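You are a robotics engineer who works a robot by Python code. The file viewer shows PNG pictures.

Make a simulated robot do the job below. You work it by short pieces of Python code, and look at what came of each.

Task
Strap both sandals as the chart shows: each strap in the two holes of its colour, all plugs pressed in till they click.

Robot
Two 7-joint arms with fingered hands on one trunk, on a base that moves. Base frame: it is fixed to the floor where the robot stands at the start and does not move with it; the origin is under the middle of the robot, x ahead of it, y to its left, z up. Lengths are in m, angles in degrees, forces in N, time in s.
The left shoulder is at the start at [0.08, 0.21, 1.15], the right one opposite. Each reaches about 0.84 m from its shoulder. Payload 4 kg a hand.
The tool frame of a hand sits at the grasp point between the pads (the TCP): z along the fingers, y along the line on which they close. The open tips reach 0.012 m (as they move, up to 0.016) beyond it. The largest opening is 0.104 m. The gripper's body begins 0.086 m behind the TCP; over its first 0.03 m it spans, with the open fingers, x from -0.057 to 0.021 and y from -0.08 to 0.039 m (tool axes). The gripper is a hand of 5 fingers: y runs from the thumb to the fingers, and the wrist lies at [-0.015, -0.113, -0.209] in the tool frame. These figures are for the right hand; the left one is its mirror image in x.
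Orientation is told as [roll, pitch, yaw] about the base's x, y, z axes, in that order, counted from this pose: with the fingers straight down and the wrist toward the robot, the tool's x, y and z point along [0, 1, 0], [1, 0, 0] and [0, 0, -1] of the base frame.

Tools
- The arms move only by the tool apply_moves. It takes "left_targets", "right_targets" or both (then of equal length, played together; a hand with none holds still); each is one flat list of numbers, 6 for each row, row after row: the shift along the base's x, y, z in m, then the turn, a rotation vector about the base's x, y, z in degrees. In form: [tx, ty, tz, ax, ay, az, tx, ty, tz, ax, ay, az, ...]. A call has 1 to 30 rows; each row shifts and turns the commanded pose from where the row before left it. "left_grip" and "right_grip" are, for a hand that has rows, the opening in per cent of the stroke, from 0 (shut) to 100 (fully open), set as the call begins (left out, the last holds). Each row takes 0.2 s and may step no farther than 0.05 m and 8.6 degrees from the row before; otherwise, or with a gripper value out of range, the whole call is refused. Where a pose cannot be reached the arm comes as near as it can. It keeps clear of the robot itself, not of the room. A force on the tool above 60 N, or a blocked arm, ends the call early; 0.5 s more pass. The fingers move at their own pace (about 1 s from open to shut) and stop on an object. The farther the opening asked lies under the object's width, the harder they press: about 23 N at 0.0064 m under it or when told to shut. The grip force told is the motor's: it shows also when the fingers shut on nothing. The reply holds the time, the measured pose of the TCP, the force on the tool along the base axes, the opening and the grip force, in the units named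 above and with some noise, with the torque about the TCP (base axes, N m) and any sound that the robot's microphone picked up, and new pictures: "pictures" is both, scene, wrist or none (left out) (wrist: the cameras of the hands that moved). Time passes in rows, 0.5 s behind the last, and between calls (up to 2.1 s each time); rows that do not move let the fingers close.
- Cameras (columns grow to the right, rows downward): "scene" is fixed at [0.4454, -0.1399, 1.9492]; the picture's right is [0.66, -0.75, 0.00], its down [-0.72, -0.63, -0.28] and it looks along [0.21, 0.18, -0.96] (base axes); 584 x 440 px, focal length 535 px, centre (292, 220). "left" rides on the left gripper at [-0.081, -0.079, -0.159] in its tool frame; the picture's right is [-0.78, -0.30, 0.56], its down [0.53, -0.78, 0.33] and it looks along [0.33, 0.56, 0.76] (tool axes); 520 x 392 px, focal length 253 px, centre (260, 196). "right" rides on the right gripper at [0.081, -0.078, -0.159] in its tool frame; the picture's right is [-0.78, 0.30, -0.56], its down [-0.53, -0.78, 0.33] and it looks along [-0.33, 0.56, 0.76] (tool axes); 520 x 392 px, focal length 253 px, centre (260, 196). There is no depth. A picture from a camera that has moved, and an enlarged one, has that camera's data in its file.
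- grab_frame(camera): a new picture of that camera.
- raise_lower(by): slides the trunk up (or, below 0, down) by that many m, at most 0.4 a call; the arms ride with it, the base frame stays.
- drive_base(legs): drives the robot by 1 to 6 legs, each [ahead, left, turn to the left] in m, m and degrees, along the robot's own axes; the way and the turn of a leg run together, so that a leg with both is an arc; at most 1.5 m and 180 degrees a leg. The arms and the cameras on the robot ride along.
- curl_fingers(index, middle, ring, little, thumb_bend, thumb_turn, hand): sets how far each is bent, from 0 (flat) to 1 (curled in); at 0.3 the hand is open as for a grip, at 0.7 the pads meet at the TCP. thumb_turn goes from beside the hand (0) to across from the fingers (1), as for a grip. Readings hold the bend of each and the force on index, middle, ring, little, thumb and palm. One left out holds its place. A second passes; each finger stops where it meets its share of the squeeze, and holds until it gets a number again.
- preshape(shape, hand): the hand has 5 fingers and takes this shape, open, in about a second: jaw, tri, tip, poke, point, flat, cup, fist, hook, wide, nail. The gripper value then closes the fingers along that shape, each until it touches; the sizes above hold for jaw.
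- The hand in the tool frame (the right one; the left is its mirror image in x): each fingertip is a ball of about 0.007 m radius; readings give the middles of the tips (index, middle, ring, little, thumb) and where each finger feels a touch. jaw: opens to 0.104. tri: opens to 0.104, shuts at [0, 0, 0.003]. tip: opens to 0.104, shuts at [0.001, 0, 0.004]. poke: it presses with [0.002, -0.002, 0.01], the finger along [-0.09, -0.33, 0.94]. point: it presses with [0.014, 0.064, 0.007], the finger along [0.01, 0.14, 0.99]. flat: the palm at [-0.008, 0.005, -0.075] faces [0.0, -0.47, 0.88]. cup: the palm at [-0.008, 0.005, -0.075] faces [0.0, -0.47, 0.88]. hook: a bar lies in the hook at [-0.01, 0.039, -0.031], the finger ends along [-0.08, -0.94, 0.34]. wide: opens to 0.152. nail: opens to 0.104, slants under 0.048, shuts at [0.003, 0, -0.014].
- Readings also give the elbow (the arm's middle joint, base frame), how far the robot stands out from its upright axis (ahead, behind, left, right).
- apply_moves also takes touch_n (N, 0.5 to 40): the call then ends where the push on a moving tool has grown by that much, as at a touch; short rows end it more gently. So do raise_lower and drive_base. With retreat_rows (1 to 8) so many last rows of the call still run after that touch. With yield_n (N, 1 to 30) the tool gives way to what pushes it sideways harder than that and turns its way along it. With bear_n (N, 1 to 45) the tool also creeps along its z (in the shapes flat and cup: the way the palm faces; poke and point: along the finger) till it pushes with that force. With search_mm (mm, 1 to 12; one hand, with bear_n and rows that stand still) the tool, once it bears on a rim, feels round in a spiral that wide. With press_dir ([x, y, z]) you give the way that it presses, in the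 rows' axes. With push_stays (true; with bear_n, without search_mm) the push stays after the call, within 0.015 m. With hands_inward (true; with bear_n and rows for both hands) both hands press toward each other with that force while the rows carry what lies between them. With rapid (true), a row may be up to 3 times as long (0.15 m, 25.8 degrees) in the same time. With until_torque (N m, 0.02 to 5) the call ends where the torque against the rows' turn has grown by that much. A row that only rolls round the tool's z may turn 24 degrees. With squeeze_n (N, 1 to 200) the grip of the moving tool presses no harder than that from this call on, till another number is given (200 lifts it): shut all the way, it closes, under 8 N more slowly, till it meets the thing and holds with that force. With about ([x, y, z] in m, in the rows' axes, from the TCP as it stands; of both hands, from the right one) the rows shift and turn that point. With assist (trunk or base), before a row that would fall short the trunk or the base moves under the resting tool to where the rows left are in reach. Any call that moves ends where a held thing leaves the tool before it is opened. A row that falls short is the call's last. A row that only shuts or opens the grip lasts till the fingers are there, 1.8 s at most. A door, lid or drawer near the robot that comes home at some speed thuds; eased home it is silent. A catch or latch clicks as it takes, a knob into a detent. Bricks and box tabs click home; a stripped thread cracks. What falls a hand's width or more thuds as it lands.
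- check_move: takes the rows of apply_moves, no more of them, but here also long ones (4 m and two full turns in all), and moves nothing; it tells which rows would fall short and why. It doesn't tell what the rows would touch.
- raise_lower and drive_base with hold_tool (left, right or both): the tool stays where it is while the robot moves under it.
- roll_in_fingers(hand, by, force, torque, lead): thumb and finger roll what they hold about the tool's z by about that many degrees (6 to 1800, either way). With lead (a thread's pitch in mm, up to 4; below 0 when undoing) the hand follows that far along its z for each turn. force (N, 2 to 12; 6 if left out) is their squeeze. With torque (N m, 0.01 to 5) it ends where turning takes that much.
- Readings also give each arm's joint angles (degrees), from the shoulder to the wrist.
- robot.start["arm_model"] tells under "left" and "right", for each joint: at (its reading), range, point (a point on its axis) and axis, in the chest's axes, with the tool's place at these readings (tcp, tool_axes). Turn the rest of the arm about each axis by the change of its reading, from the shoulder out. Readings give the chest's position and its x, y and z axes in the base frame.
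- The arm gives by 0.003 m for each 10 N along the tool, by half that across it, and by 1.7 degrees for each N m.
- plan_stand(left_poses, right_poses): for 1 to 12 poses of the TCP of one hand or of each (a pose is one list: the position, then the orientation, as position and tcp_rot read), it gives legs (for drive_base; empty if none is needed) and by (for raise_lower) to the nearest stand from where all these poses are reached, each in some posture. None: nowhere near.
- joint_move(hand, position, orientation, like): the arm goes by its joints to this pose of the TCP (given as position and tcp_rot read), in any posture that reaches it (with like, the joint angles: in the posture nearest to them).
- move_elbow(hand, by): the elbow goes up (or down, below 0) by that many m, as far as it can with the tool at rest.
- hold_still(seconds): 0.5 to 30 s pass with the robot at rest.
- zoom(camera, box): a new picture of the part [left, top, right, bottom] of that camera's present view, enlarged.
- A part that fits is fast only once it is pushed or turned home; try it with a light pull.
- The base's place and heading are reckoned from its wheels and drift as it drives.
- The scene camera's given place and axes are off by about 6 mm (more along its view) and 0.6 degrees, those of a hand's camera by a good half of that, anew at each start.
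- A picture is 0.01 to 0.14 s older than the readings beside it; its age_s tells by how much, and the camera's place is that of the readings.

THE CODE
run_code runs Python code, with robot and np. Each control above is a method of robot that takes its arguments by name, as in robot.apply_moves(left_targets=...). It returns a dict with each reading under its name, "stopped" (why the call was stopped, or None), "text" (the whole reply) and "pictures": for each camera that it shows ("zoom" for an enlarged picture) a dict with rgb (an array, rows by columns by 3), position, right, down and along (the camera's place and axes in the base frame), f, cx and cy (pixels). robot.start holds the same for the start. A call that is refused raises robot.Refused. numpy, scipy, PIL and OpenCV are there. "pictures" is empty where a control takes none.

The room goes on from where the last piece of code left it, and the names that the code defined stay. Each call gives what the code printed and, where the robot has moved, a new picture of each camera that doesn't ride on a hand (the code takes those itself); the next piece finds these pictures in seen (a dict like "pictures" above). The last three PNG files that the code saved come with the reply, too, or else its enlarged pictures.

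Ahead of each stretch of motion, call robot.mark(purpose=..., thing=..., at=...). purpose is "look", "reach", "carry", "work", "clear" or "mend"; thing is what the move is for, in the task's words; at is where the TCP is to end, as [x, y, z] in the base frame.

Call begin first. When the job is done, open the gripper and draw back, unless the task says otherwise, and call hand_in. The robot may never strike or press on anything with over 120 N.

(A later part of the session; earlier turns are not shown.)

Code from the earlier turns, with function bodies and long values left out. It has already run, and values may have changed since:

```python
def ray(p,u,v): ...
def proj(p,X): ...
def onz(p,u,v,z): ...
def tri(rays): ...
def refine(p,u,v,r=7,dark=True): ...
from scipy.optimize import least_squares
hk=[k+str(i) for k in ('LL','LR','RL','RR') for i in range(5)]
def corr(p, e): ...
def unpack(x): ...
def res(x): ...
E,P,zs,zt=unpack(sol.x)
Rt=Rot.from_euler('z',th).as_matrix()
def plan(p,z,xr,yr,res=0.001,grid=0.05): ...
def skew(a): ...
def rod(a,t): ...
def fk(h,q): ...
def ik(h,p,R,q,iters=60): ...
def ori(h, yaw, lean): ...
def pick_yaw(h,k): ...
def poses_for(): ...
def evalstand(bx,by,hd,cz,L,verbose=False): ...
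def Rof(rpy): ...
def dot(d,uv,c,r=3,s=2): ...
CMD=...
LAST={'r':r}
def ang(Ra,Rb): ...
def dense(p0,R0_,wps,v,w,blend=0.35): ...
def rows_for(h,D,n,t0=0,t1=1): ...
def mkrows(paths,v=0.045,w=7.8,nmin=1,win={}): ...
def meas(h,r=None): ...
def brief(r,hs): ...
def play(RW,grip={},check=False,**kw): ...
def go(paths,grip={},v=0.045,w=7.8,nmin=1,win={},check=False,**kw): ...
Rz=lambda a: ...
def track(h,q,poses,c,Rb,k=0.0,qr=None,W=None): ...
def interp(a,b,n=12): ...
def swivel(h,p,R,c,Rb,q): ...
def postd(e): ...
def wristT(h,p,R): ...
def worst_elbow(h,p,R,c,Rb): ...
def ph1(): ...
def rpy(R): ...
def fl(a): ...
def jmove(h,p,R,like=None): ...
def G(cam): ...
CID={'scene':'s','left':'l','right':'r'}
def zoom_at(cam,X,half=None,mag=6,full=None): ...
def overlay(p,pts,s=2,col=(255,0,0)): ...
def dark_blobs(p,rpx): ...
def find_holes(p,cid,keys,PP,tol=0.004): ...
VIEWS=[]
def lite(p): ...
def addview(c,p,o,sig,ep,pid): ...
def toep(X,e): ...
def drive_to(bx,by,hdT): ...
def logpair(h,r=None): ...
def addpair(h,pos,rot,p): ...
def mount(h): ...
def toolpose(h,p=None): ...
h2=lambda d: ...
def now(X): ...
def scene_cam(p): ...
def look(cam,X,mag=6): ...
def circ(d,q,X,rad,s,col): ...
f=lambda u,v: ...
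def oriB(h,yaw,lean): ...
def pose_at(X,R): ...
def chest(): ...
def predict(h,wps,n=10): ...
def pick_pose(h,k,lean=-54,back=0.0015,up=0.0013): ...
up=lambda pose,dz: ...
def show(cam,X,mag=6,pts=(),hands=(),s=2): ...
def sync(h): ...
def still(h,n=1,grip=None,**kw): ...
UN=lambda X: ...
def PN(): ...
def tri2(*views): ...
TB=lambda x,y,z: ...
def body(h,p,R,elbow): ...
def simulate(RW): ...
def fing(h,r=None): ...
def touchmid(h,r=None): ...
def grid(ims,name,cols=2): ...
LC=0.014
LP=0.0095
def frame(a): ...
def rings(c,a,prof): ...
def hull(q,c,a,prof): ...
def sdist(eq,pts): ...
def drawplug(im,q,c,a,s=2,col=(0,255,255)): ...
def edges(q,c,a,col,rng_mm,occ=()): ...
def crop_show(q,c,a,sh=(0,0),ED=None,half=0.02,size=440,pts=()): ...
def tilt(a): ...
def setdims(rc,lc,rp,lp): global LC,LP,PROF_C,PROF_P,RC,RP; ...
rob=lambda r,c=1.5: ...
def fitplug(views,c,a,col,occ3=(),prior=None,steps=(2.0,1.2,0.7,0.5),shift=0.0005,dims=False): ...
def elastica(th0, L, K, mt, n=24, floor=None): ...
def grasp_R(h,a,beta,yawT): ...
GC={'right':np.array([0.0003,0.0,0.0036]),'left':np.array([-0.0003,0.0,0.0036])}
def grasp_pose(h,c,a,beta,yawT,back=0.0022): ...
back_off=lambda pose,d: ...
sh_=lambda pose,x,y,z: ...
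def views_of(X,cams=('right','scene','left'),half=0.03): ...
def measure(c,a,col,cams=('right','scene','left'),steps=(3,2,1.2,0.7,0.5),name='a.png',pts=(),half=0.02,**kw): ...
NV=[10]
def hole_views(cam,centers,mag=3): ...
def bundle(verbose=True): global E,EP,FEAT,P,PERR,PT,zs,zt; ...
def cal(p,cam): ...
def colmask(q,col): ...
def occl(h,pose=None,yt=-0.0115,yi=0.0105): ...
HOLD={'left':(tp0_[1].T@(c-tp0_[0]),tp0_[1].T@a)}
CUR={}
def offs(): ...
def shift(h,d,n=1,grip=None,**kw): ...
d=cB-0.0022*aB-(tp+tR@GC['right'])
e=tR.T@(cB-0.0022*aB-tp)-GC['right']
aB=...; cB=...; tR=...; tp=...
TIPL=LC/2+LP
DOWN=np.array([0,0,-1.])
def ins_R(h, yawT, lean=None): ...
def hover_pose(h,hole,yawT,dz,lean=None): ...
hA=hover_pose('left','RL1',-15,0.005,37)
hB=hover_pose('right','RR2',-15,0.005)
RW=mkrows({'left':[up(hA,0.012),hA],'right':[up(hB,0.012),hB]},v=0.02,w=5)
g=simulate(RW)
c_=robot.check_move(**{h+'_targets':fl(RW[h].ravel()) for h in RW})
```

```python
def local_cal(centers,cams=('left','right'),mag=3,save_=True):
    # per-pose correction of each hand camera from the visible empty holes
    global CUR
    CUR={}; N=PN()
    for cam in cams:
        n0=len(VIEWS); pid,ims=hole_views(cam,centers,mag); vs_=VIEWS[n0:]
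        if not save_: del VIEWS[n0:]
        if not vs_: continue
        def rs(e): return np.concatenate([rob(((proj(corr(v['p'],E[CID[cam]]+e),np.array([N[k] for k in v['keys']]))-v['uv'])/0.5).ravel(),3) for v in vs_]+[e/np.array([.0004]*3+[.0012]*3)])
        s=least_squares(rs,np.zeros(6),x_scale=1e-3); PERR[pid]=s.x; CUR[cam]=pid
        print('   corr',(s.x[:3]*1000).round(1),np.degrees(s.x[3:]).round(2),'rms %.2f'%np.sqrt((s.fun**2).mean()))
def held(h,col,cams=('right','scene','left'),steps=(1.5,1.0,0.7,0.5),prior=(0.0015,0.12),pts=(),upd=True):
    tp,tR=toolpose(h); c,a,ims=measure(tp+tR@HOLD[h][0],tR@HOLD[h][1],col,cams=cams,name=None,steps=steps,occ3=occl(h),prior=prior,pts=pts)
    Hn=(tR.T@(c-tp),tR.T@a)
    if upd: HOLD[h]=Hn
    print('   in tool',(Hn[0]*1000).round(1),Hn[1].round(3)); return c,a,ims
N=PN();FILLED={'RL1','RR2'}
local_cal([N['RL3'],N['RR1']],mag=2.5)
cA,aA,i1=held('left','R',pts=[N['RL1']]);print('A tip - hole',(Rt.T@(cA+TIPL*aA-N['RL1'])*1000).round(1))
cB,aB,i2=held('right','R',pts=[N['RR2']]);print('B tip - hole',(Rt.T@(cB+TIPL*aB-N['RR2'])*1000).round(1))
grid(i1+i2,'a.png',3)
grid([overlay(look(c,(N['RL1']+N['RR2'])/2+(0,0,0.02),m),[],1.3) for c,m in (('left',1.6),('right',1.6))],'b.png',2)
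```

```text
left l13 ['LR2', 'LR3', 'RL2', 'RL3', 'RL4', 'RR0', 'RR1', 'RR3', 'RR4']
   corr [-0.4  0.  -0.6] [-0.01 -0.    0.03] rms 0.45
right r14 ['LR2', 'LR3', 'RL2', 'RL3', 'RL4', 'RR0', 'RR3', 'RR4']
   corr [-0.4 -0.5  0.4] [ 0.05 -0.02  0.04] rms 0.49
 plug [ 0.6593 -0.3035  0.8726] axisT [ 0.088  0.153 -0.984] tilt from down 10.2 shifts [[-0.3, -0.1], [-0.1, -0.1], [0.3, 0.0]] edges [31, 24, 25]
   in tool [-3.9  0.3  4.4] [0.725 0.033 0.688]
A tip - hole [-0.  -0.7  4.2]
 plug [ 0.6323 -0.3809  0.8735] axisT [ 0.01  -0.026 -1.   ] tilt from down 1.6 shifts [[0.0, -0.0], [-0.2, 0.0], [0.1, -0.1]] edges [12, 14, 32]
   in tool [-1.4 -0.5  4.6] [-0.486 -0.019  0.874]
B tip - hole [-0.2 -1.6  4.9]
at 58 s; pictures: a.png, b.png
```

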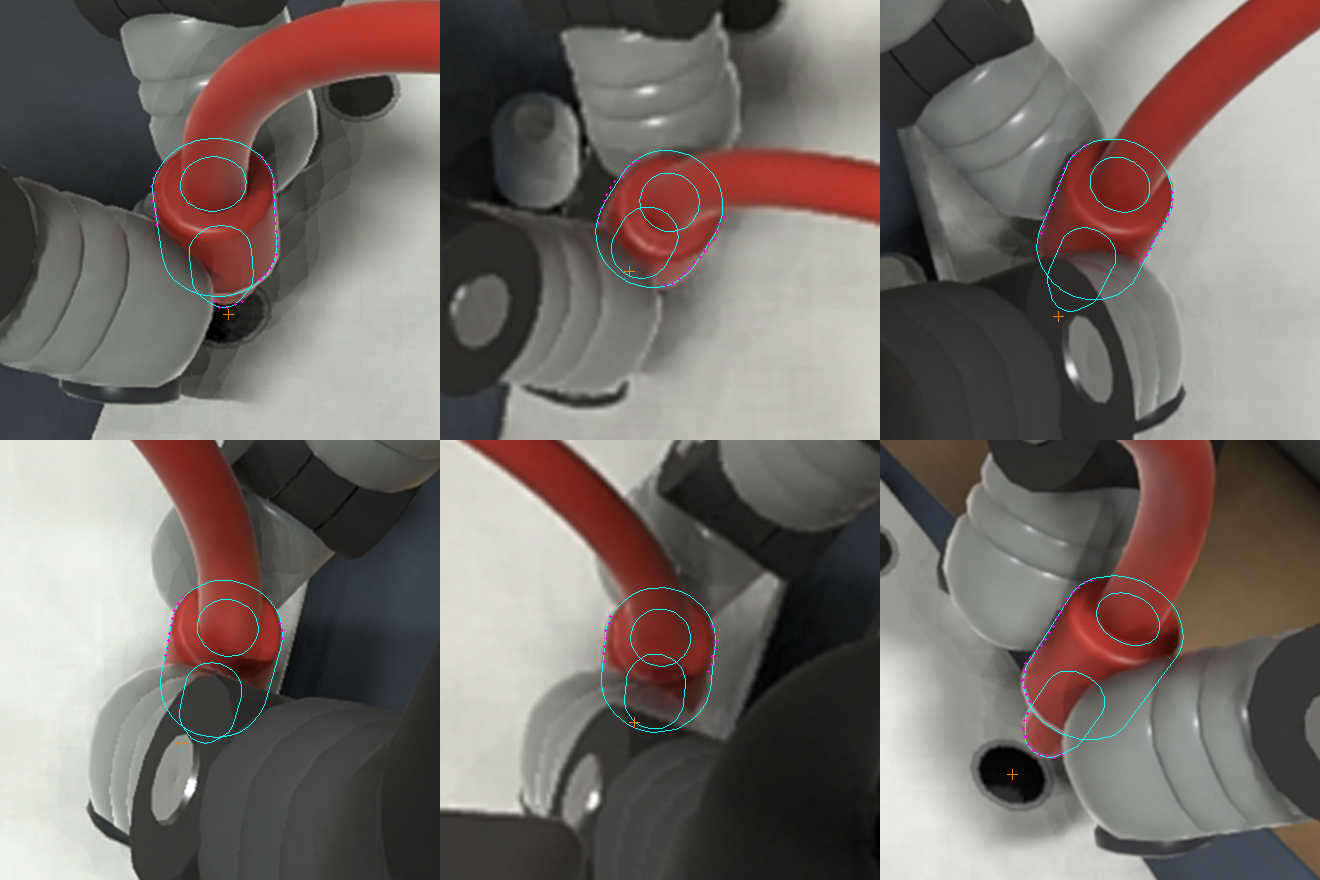

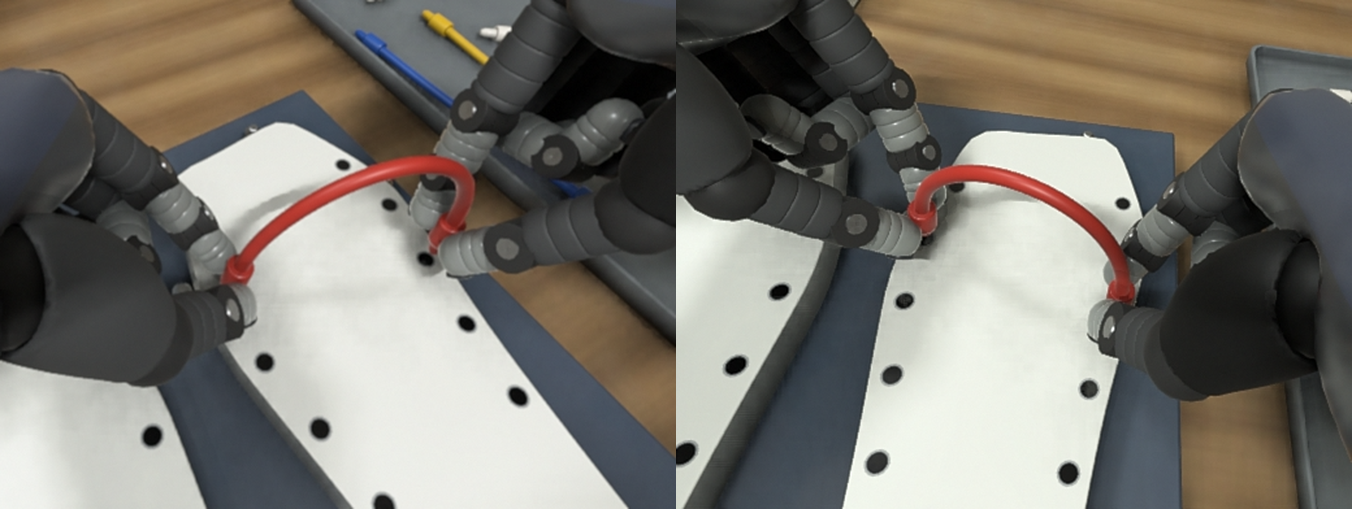

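```python
robot.mark(purpose='work',thing='red strap, outer plug',at=fl(CMD['right'][0]-(0,0,0.014)))
d=N['RR2']-(cB+TIPL*aB)
rows=np.array([[d[0],d[1],-0.002,0,0,0]]+[[0,0,-0.002,0,0,0]]*6)
r=play({'right':rows},touch_n=3); fing('right'); CUR={}
cB,aB,i2=held('right','R',pts=[N['RR2']]);print('B tip - hole',(Rt.T@(cB+TIPL*aB-N['RR2'])*1000).round(1))
grid(i2,'a.png',3)
```

```text
t 60.5 stopped: stopped in row 7 (right hand): the force on the tool changed by as much as was asked; the commanded pose now lies on the row's line, as far along as the tool got {}
  right T [ 0.6324 -0.3806  0.8696] err mm [-0.7 -1.7  4.6] deg 0.5 F [ 0.1 -0.7  0.7] w 0.0012 gf 6.0 elbow [ 0.29 -0.67  0.98] q [-4, 56, -69, 78, 27, -60, 74]
  | right joints allow a turn about the tool's z of: [100.0, -40.0] | stops so far: 1 | stopped in row 7 (right hand): the force on the tool changed by as much as was asked; the commanded pose now lies on the row's line, as far along as the tool got
   idx [1.  7.8 5.3] thumb [  0.1 -11.1   2.8] forces [6.3, 0.1, 0.0, 0.0, 6.2, 0.0] [('right_touch', [[0.0002, 0.0027, 0.0037], None, None, None, [-0.001, -0.0059, 0.0028]])]
 plug [ 0.6327 -0.3798  0.8645] axisT [ 0.058 -0.069 -0.996] tilt from down 5.2 shifts [[0.6, -0.0], [-0.5, -0.1], [0.0, 0.2]] edges [10, 14, 28]
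   in tool [-1.6 -0.6  4.4] [-0.508  0.038  0.861]
B tip - hole [ 0.9 -1.3 -4.1]
at 60 s; pictures: scene, a.png
```

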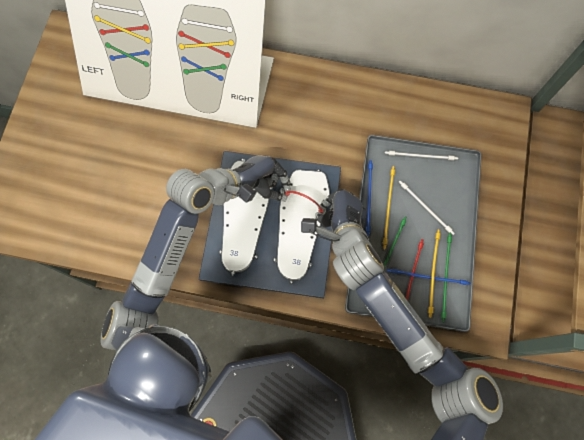

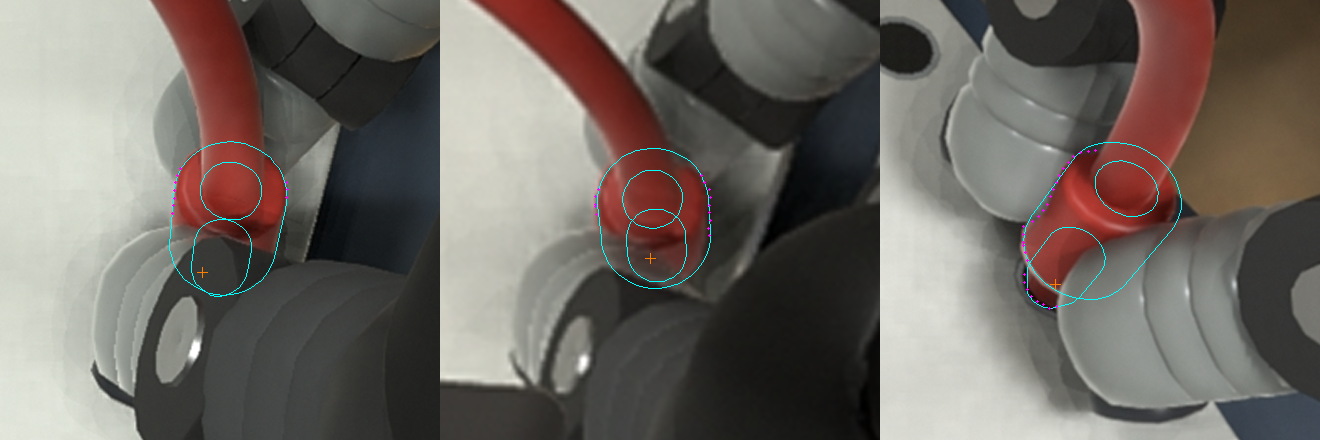

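```python
z0=toolpose('right')[0][2]
rows=np.array([[0,0,0,0,0,0]]+[[0,0,-0.001,0,0,0]]*7,float)
r=play({'right':rows},grip={'right':0},touch_n=9,squeeze_n=10); fing('right'); print('sank',(z0-toolpose('right')[0][2])*1000)
cB,aB,i2=held('right','R',pts=[N['RR2']],upd=False);print('B tip - hole',(Rt.T@(cB+TIPL*aB-N['RR2'])*1000).round(1))
grid(i2,'a.png',3)
```

```text
t 62.4 stopped: None {}
  right T [ 0.6322 -0.3796  0.866 ] err mm [-0.9 -0.7  8. ] deg 0.7 F [-1.1 -0.7  6.5] w 0.0 gf 9.7 elbow [ 0.29 -0.68  0.98] q [-4, 56, -69, 78, 26, -59, 74]
  | right joints allow a turn about the tool's z of: [100.0, -40.0] | stops so far: 1
   idx [3.  5.4 4.9] thumb [  0.6 -10.9   3.4] forces [9.0, 0.0, 0.0, 0.0, 11.5, 0.1] [('right_touch', [[0.0029, 0.0022, 0.0026], None, None, None, [-0.0002, -0.0062, 0.0033]])]
sank 2.277406088886269
 plug [ 0.6321 -0.3781  0.8636] axisT [-0.027 -0.11  -0.994] tilt from down 6.5 shifts [[-0.0, -0.3], [-0.0, -0.1], [0.4, 0.3]] edges [13, 15, 13]
   in tool [-1.7 -1.1  2.8] [-0.566 -0.037  0.824]
B tip - hole [-1.  -0.2 -4.9]
at 62 s; pictures: scene, a.png
```

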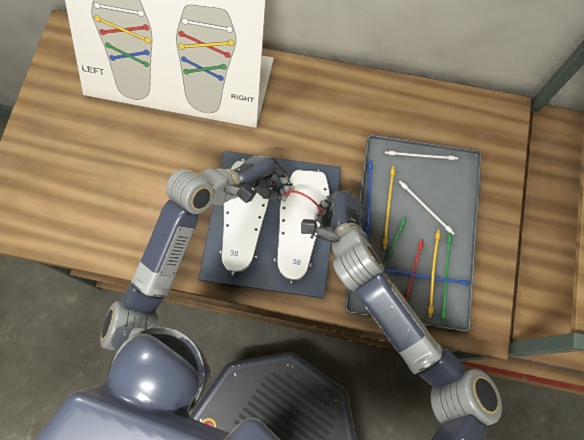

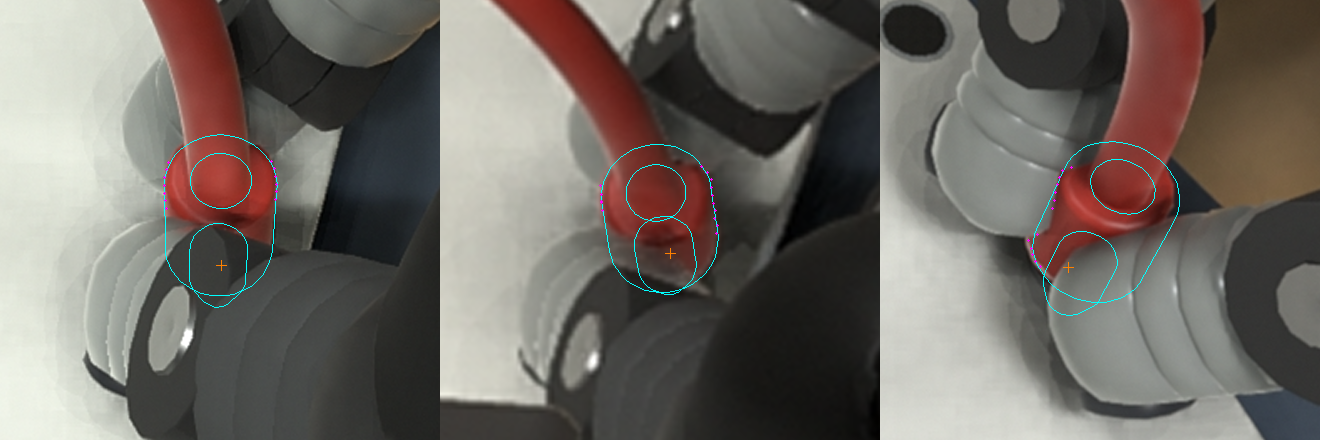

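```python
seat=N['RR2']+(0,0,LC/2)
ims=[]
for cam in ('left','right','scene'):
    q=look(cam,seat,6); ims.append(crop_show(q,seat,None,size=520,half=0.018)); 
    ims.append(crop_show(q,seat,DOWN,size=520,half=0.018))
grid(ims[0::2]+ims[1::2],'a.png',3)
print(r['text'][-600:]); print(r['right_ft_torque'])
```

```text
7, -0.0055, -0.0644], [-0.0371, -0.0058, -0.0702], [0.0006, -0.0109, 0.0034]]
right_touch: [[0.0029, 0.0022, 0.0026], -, -, -, [-0.0002, -0.0062, 0.0033]]
right_joint angles: [-4.1, 55.5, -68.9, 77.5, 26.5, -58.9, 74.0]
right_elbow: [0.6139, -0.4024, 0.9778]
right joints allow a turn about the tool's z of: [100.0, -40.0]
trunk travel left (down, up): [-0.529, 0.311]
robot x, y, heading: [0.2655, -0.2344, 7.1]
stands out: [0.55, 0.27, 0.454, 0.278]
chest position: [0.2684, -0.2291, 1.1537]
chest axes: [[0.9926, 0.1215, -0.0014], [-0.1215, 0.9926, -0.0008], [0.0013, 0.0009, 1.0]]
stops so far: 1
[-0.02, 0.05, 0.03]
at 62 s; pictures: a.png
```

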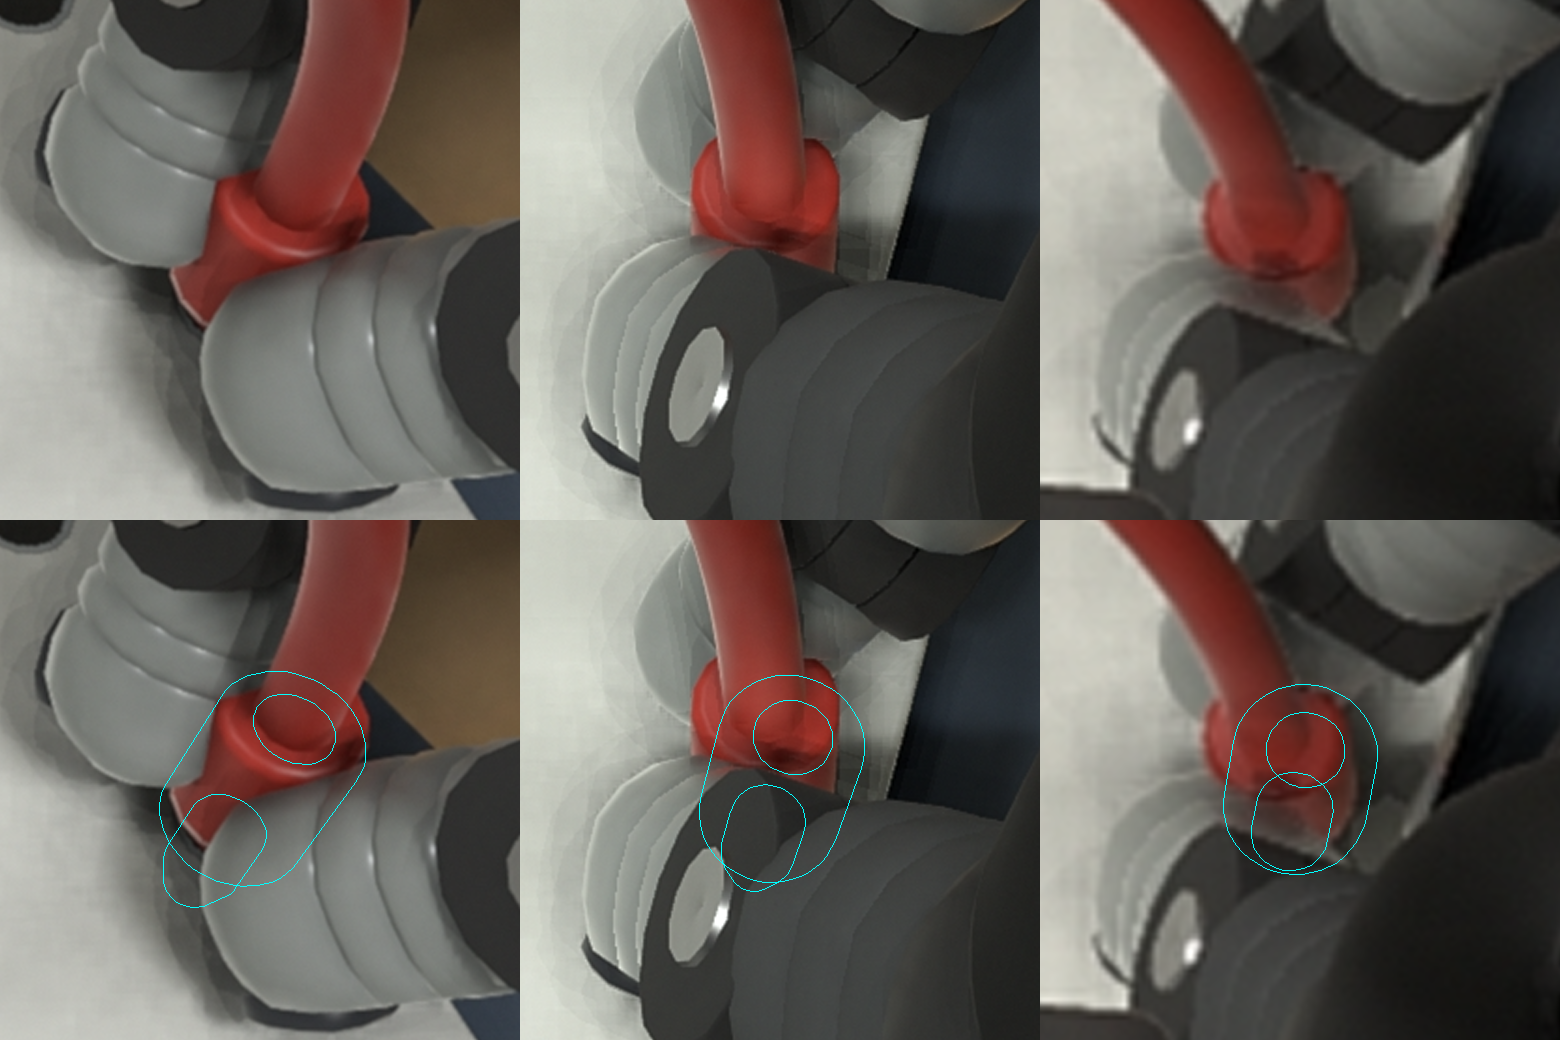

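```python
z0=toolpose('right')[0][2]
o=TB(0,-0.0008,0)
rows=np.array([[o[0],o[1],-0.0005,0,0,0]]*2+[[0,0,-0.001,0,0,0]]*3+[[0]*6]*2,float)
r=play({'right':rows},touch_n=8); fing('right'); print('sank',(z0-toolpose('right')[0][2])*1000, r.get('right_mean force'))
def seatview(hole,cams=('left','right','scene'),name='a.png',size=480):
    seat=PN()[hole]+(0,0,LC/2); ims=[]
    for cam in cams:
        q=look(cam,seat,6); ims.append(crop_show(q,seat,DOWN,size=size,half=0.018))
    if name: grid(ims,name,len(ims))
    return ims
seatview('RR2')
```

```text
t 64.0 stopped: None {}
  right T [ 0.6326 -0.3797  0.865 ] err mm [-0.5  0.8 11. ] deg 0.8 F [-1.7  0.9 11.5] w 0.0 gf 9.8 elbow [ 0.29 -0.67  0.98] q [-4, 55, -69, 78, 26, -58, 74]
  | right joints allow a turn about the tool's z of: [100.0, -40.0] | stops so far: 1
   idx [3.  5.4 4.9] thumb [  0.7 -11.1   2.6] forces [10.4, 0.0, 0.0, 0.0, 13.9, 0.0] [('right_touch', [[0.0015, 0.0027, 0.0033], None, None, None, [-0.0013, -0.0079, 0.0045]])]
sank 0.945603660882699 [-1.79, -0.16, 11.11]
at 64 s; pictures: scene, a.png
```

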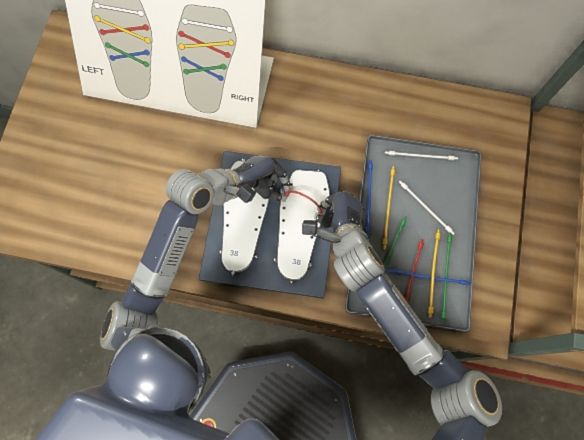

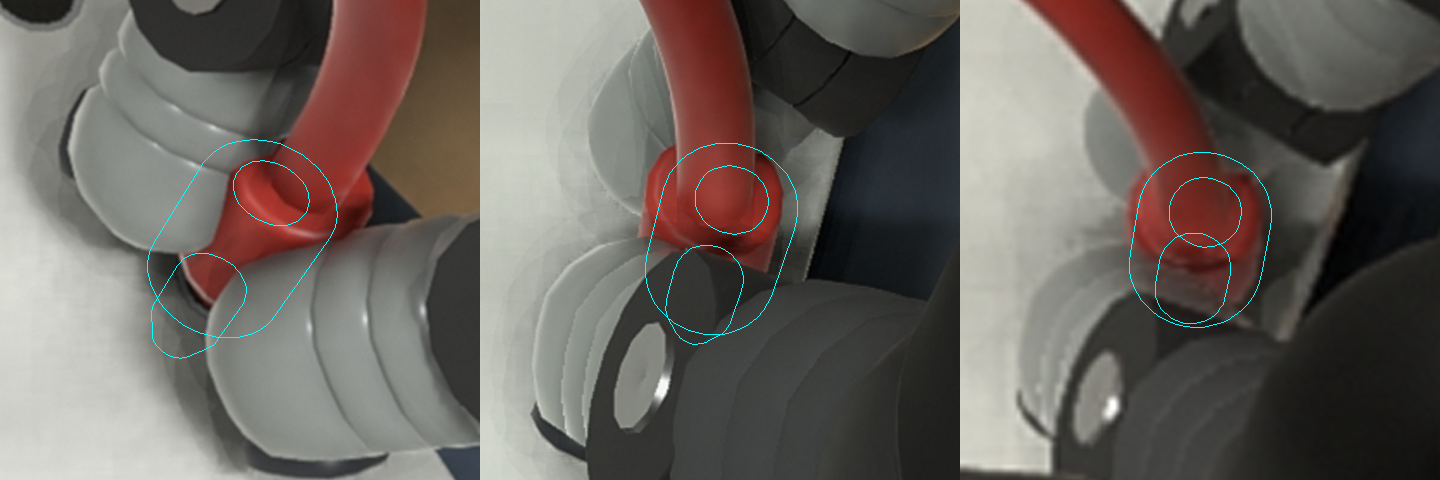

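```python
z0=toolpose('right')[0][2]
o=TB(-0.0004,0,0)
rows=np.array([[o[0],o[1],-0.001,0,0,0]]*2+[[0,0,-0.001,0,0,0]]*2+[[0]*6]*2,float)
r=play({'right':rows},touch_n=8); fing('right'); print('sank',(z0-toolpose('right')[0][2])*1000, r.get('right_mean force'))
seatview('RR2');
```

```text
t 65.3 stopped: None {}
  right T [ 0.6323 -0.3801  0.8646] err mm [ 0.1  0.4 14.6] deg 1.0 F [-3.1 -0.3 19. ] w 0.0 gf 9.5 elbow [ 0.29 -0.68  0.98] q [-4, 55, -69, 77, 26, -58, 74]
  | right joints allow a turn about the tool's z of: [100.0, -40.0] | stops so far: 1
   idx [3.  5.4 4.9] thumb [  0.7 -11.1   2.6] forces [11.4, 0.0, 0.0, 0.1, 19.8, 0.0] [('right_touch', [[0.0022, 0.0028, 0.0042], None, None, None, [-0.0018, -0.0086, 0.0072]])]
sank -0.006182791434716783 [-2.22, -1.38, 18.05]
at 65 s; pictures: scene, a.png
```

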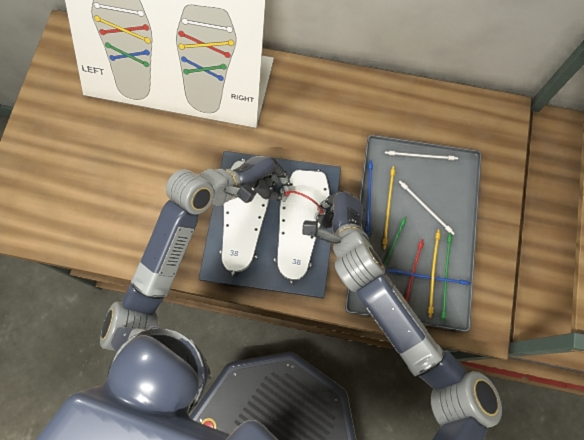

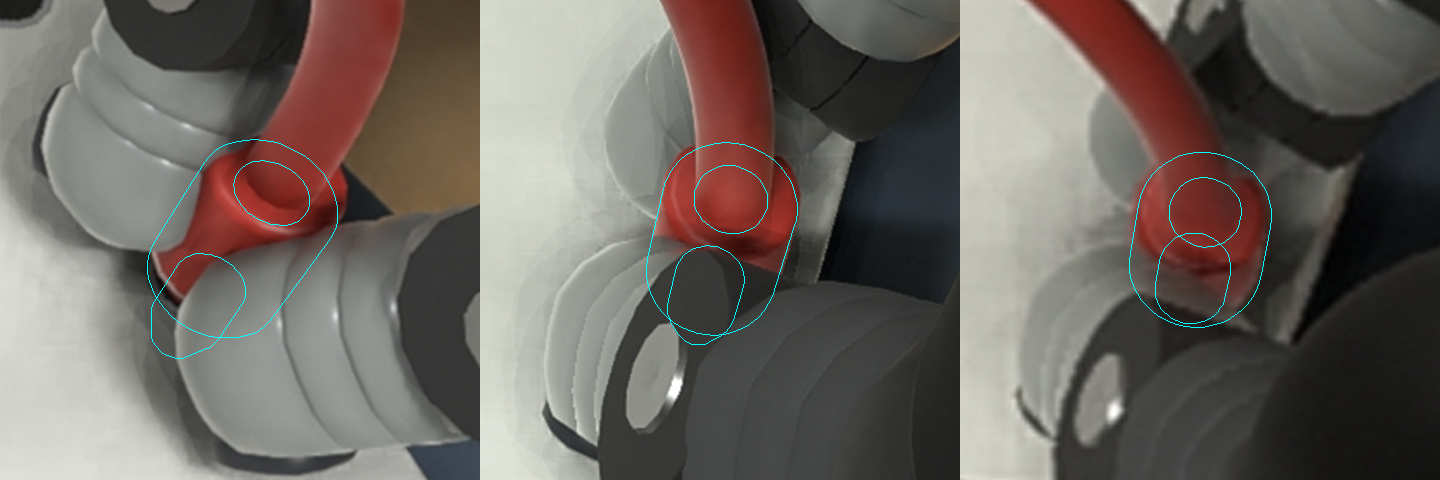

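```python
def local_cal(centers,cams=('left','right'),mag=3,save_=False,sp=0.001,sr=0.002,quiet=False):
    global CUR
    CUR={}; N=PN()
    for cam in cams:
        vs_=[];seen_=set()
        for X in centers:
            q=look(cam,X,mag); o=find_holes(q['raw'],CID[cam],[k for k in hk if k not in seen_ and k not in FILLED],N,0.004)
            if o: vs_.append((lite(q['raw']),np.array([N[k] for k in o]),np.array(list(o.values())),o)); seen_|=set(o)
        if not vs_: print('   no holes',cam); continue
        def rs(e): return np.concatenate([rob(((proj(corr(p,E[CID[cam]]+e),X)-uv)/0.5).ravel(),4) for p,X,uv,_ in vs_]+[e/np.array([sp]*3+[sr]*3)])
        s=least_squares(lambda e:np.concatenate([((proj(corr(p,E[CID[cam]]+e),X)-uv)/2).ravel() for p,X,uv,_ in vs_]+[e/np.array([sp]*3+[sr]*3)]),np.zeros(6),x_scale=1e-3)
        s=least_squares(rs,s.x,x_scale=1e-3); NV[0]+=1; pid=CID[cam]+str(NV[0]); PERR[pid]=s.x; CUR[cam]=pid
        if save_:
            for p,_,_,o in vs_: addview(CID[cam],p,o,0.4,len(EP)-1,pid)
        if not quiet: print('   corr',cam,len(seen_),'holes',(s.x[:3]*1000).round(1),np.degrees(s.x[3:]).round(2),'rms %.2f'%np.sqrt((s.fun**2).mean()))
local_cal([N['RL3'],N['RR1'],N['RR3']],mag=2.5)
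seat=N['RR2']+(0,0,LC/2); ims=[]
for dz in (0,0.002,0.004):
    for cam in ('left','right','scene'):
        q=look(cam,seat,6); im=crop_show(q,seat+(0,0,dz),DOWN,size=420,half=0.014); ims.append(im)
grid(ims,'a.png',3)
```

```text
corr left 9 holes [0.9 0.3 0.5] [-0.03  0.04  0.01] rms 0.29
   corr right 8 holes [-0.1  0.2  1.8] [ 0.01 -0.01 -0.06] rms 0.45
at 65 s; pictures: a.png
```

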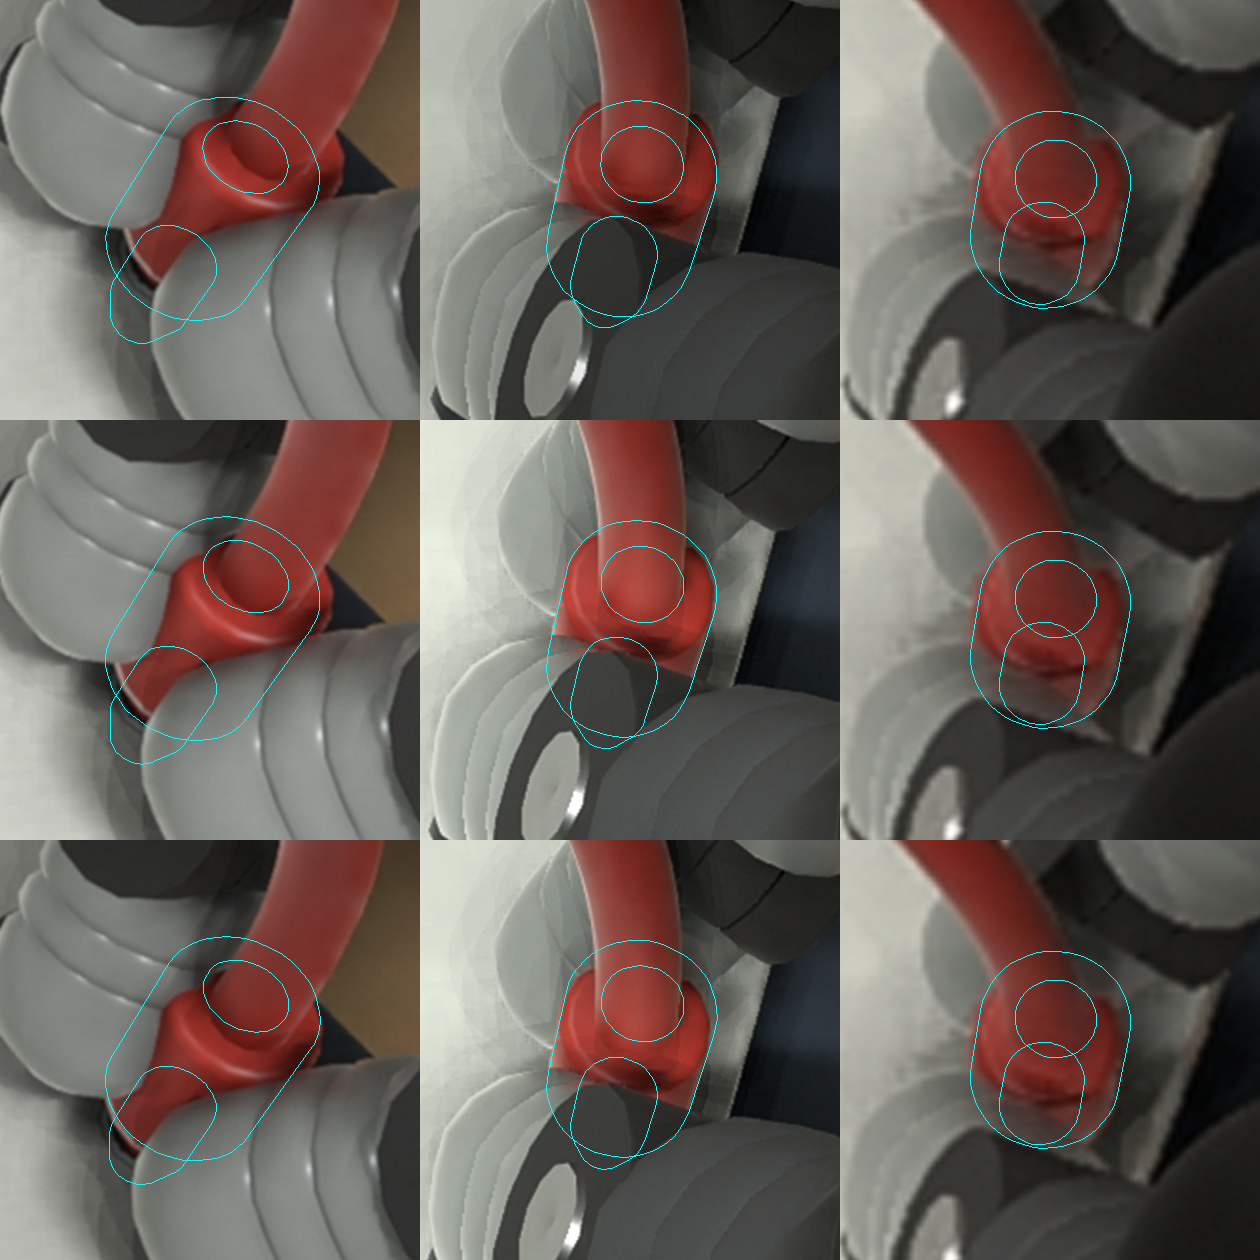

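```python
robot.mark(purpose='work',thing='red strap, outer plug',at=fl(N['RR2']+(0,0,0.018)))
r=shift('right',[0,0,0.009],2); fing('right'); CUR={}
print(r['right_contact_force'])
if r['right_contact_force'][2]<5:
    r=still('right',1,grip=13); fing('right')
    sync('right'); R_=CMD['right'][1]
    tgt=N['RR2']+(0,0,LC+0.0035+0.007)-R_@np.array([0.0,-0.0006,0.0036])
    r=go({'right':[(tgt,R_)]},v=0.01); fing('right')
    local_cal([N['RL3'],N['RR1'],N['RR3']],mag=2.5)
    tp,tR=toolpose('right')
    cB,aB,i2=measure(N['RR2']+(0,0,0.0105),DOWN,'R',name='a.png',steps=(2,1.2,0.7,0.5),pts=[N['RR2'],tp+tR@np.array([0.0,-0.0006,0.0036])])
    print('B base - hole',(Rt.T@(cB+LC/2*aB-N['RR2'])*1000).round(1),offs())
```

```text
t 66.2 stopped: None {}
  right T [ 0.6325 -0.3799  0.8653] err mm [0.2 0.6 6.3] deg 0.6 F [-0.   1.6  4.1] w 0.0 gf 10.0 elbow [ 0.29 -0.67  0.98] q [-4, 55, -69, 78, 26, -59, 74]
  | right joints allow a turn about the tool's z of: [100.0, -40.0] | stops so far: 1
   idx [3.  5.4 4.9] thumb [  0.1 -11.6   2.8] forces [9.9, 0.0, 0.1, 0.1, 10.5, 0.0] [('right_touch', [[0.0018, 0.0025, 0.0041], None, None, None, [0.0004, -0.0061, 0.0026]])]
[-0.9, 1.3, 4.1]
t 67.5 stopped: None {}
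  right T [ 0.6315 -0.382   0.8655] err mm [-0.8 -1.5  6.5] deg 0.5 F [1.3 0.7 3.8] w 0.0131 gf 0.0 elbow [ 0.29 -0.67  0.98] q [-4, 55, -69, 78, 26, -59, 74]
  | right joints allow a turn about the tool's z of: [100.0, -40.0] | stops so far: 1
   idx [ 0.8 13.9  3.8] thumb [  0.9 -14.8   3.7] forces [0.0, 0.1, 0.1, 0.0, 3.5, 0.0] [('right_touch', [None, None, None, None, [-0.004, -0.0148, 0.0116]])]
t 68.4 stopped: None {}
  right T [ 0.6316 -0.3839  0.8782] err mm [-1.1 -2.4 -1.8] deg 0.1 F [-0.3 -1.2  0. ] w 0.0143 gf 0.0 elbow [ 0.29 -0.67  0.98] q [-4, 56, -68, 79, 27, -61, 73]
  | right joints allow a turn about the tool's z of: [100.0, -40.0] | stops so far: 1
   idx [ 0.8 13.9  3.8] thumb [ -1.  -14.7   2.7] forces [0.1, 0.0, 0.0, 0.0, 0.1, 0.1] []
   corr left 9 holes [-0.5 -0.   0.4] [0.02 0.   0.06] rms 0.23
   corr right 8 holes [-0.6 -0.5  1.4] [0.01 0.02 0.06] rms 0.40
 plug [ 0.6327 -0.3807  0.8626] axisT [ 0.011  0.03  -0.999] tilt from down 1.8 shifts [[-0.1, 0.1], [-0.0, -0.1], [0.1, -0.1]] edges [22, 29, 46]
B base - hole [ 0.1 -0.8  3.3] {'left': [-0.1, 0.1, -0.3], 'right': [-2.3, -0.3, -1.4]}
at 68 s; pictures: scene, a.png
```

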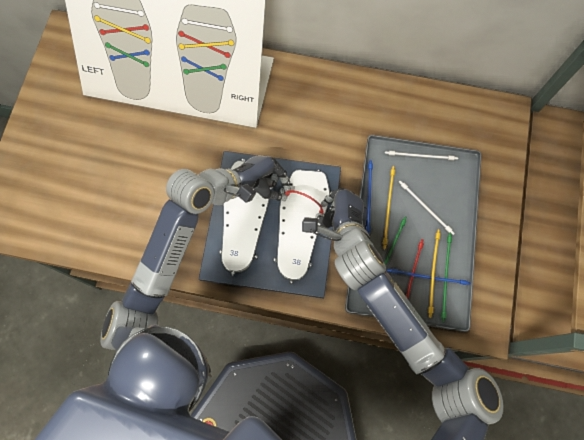

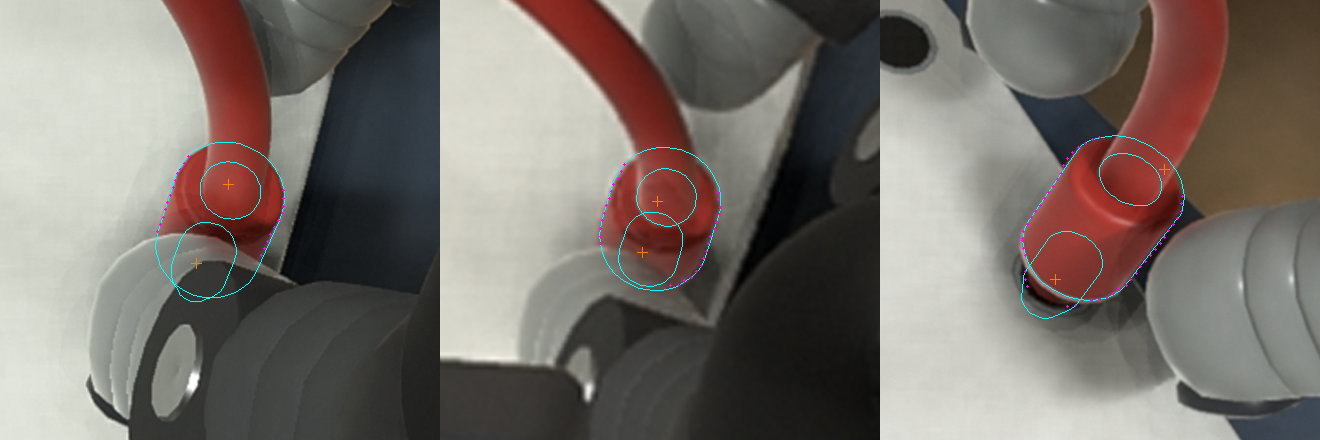

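```python
r=shift('right',TB(0.002,0,0.002)); 
r=still('right',2,grip=2,squeeze_n=8); fing('right')
local_cal([N['RL3'],N['RR1'],N['RR3']],mag=2.5)
tp,tR=toolpose('right');print(Rt.T@tp)
seatview('RR2');
```

```text
t 69.0 stopped: None {}
  right T [ 0.6325 -0.3824  0.8798] err mm [-2.2 -1.  -2.2] deg 0.1 F [-0.2 -0.2 -0.4] w 0.0142 gf 0.0 elbow [ 0.29 -0.67  0.98] q [-4, 57, -67, 78, 28, -61, 73]
  | right joints allow a turn about the tool's z of: [100.0, -40.0] | stops so far: 1
t 70.3 stopped: None {}
  right T [ 0.6324 -0.3825  0.8797] err mm [-2.3 -1.1 -2.3] deg 0.1 F [-0.4  1.1  0.2] w 0.0032 gf 0.0 elbow [ 0.29 -0.67  0.98] q [-4, 57, -67, 78, 28, -61, 73]
  | right joints allow a turn about the tool's z of: [100.0, -40.0] | stops so far: 1
   idx [1.9 9.2 4.4] thumb [-0.2 -9.8  3.3] forces [0.0, 0.0, 0.0, 0.1, 0.0, 0.0] []
   corr left 8 holes [-0.5 -0.1  0.4] [0.01 0.   0.06] rms 0.22
   corr right 8 holes [-0.6 -0.1  0.9] [ 0.01 -0.01 -0.01] rms 0.27
[ 0.63347536 -0.38188373  0.88070319]
at 70 s; pictures: scene, a.png
```

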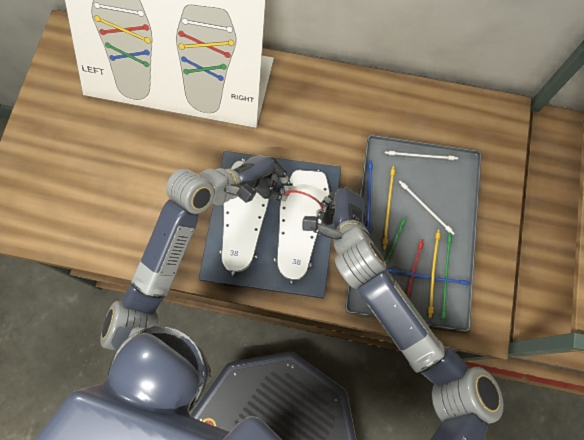

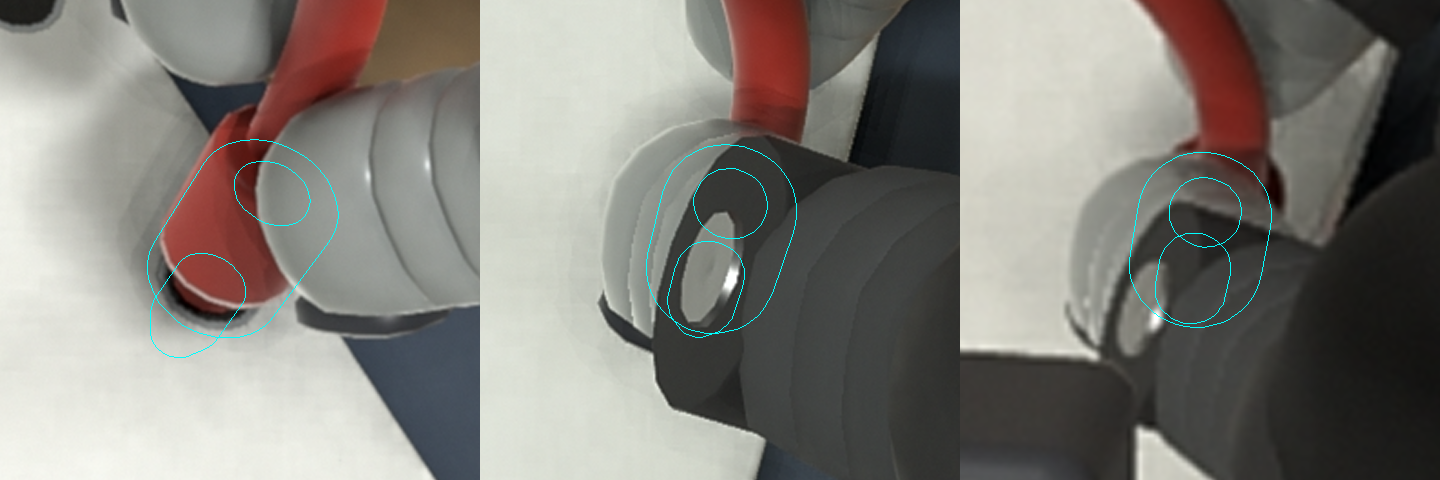

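```python
r=still('right',3,grip=0,squeeze_n=6); fing('right')
i1=seatview('RR2',name=None)
z0=toolpose('right')[0][2]
rows=np.array([[0,0,-0.0015,0,0,0]]*7+[[0]*6]*2,float)
r=play({'right':rows},touch_n=12); fing('right'); print('sank',(z0-toolpose('right')[0][2])*1000, r.get('right_mean force'))
local_cal([N['RL3'],N['RR1'],N['RR3']],mag=2.5)
grid(i1+seatview('RR2',name=None),'a.png',3)
```

```text
t 71.4 stopped: None {}
  right T [ 0.633  -0.3835  0.8824] err mm [-1.7 -2.   0.4] deg 0.1 F [-1.2 -0.4  2.6] w 0.0 gf 5.5 elbow [ 0.29 -0.68  0.98] q [-4, 57, -67, 78, 28, -61, 73]
  | right joints allow a turn about the tool's z of: [100.0, -40.0] | stops so far: 1
   idx [2.5 5.5 3.7] thumb [ 0.8 -9.9  3.6] forces [0.0, 0.0, 0.1, 0.0, 0.0, 0.0] []
t 73.4 stopped: None {}
  right T [ 0.6344 -0.3824  0.877 ] err mm [-0.3 -0.9  5.5] deg 0.6 F [-1.9 -0.2 15.7] w 0.0 gf 6.1 elbow [ 0.29 -0.68  0.98] q [-4, 56, -67, 78, 27, -60, 73]
  | right joints allow a turn about the tool's z of: [100.0, -40.0] | stops so far: 1
   idx [1.4 4.4 5. ] thumb [ 0.9 -9.1  4.2] forces [0.0, 0.1, 0.1, 0.0, 2.8, 0.2] [('right_touch', [None, None, None, None, [-0.0014, -0.0057, 0.0092]])]
sank 3.235153248534517 [-1.47, -0.43, 14.31]
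   corr left 9 holes [-1.1 -0.1  0.5] [ 0.04 -0.04  0.06] rms 0.31
   corr right 8 holes [-0.1  0.5  0. ] [-0.02  0.01  0.02] rms 0.18
at 74 s; pictures: scene, a.png
```

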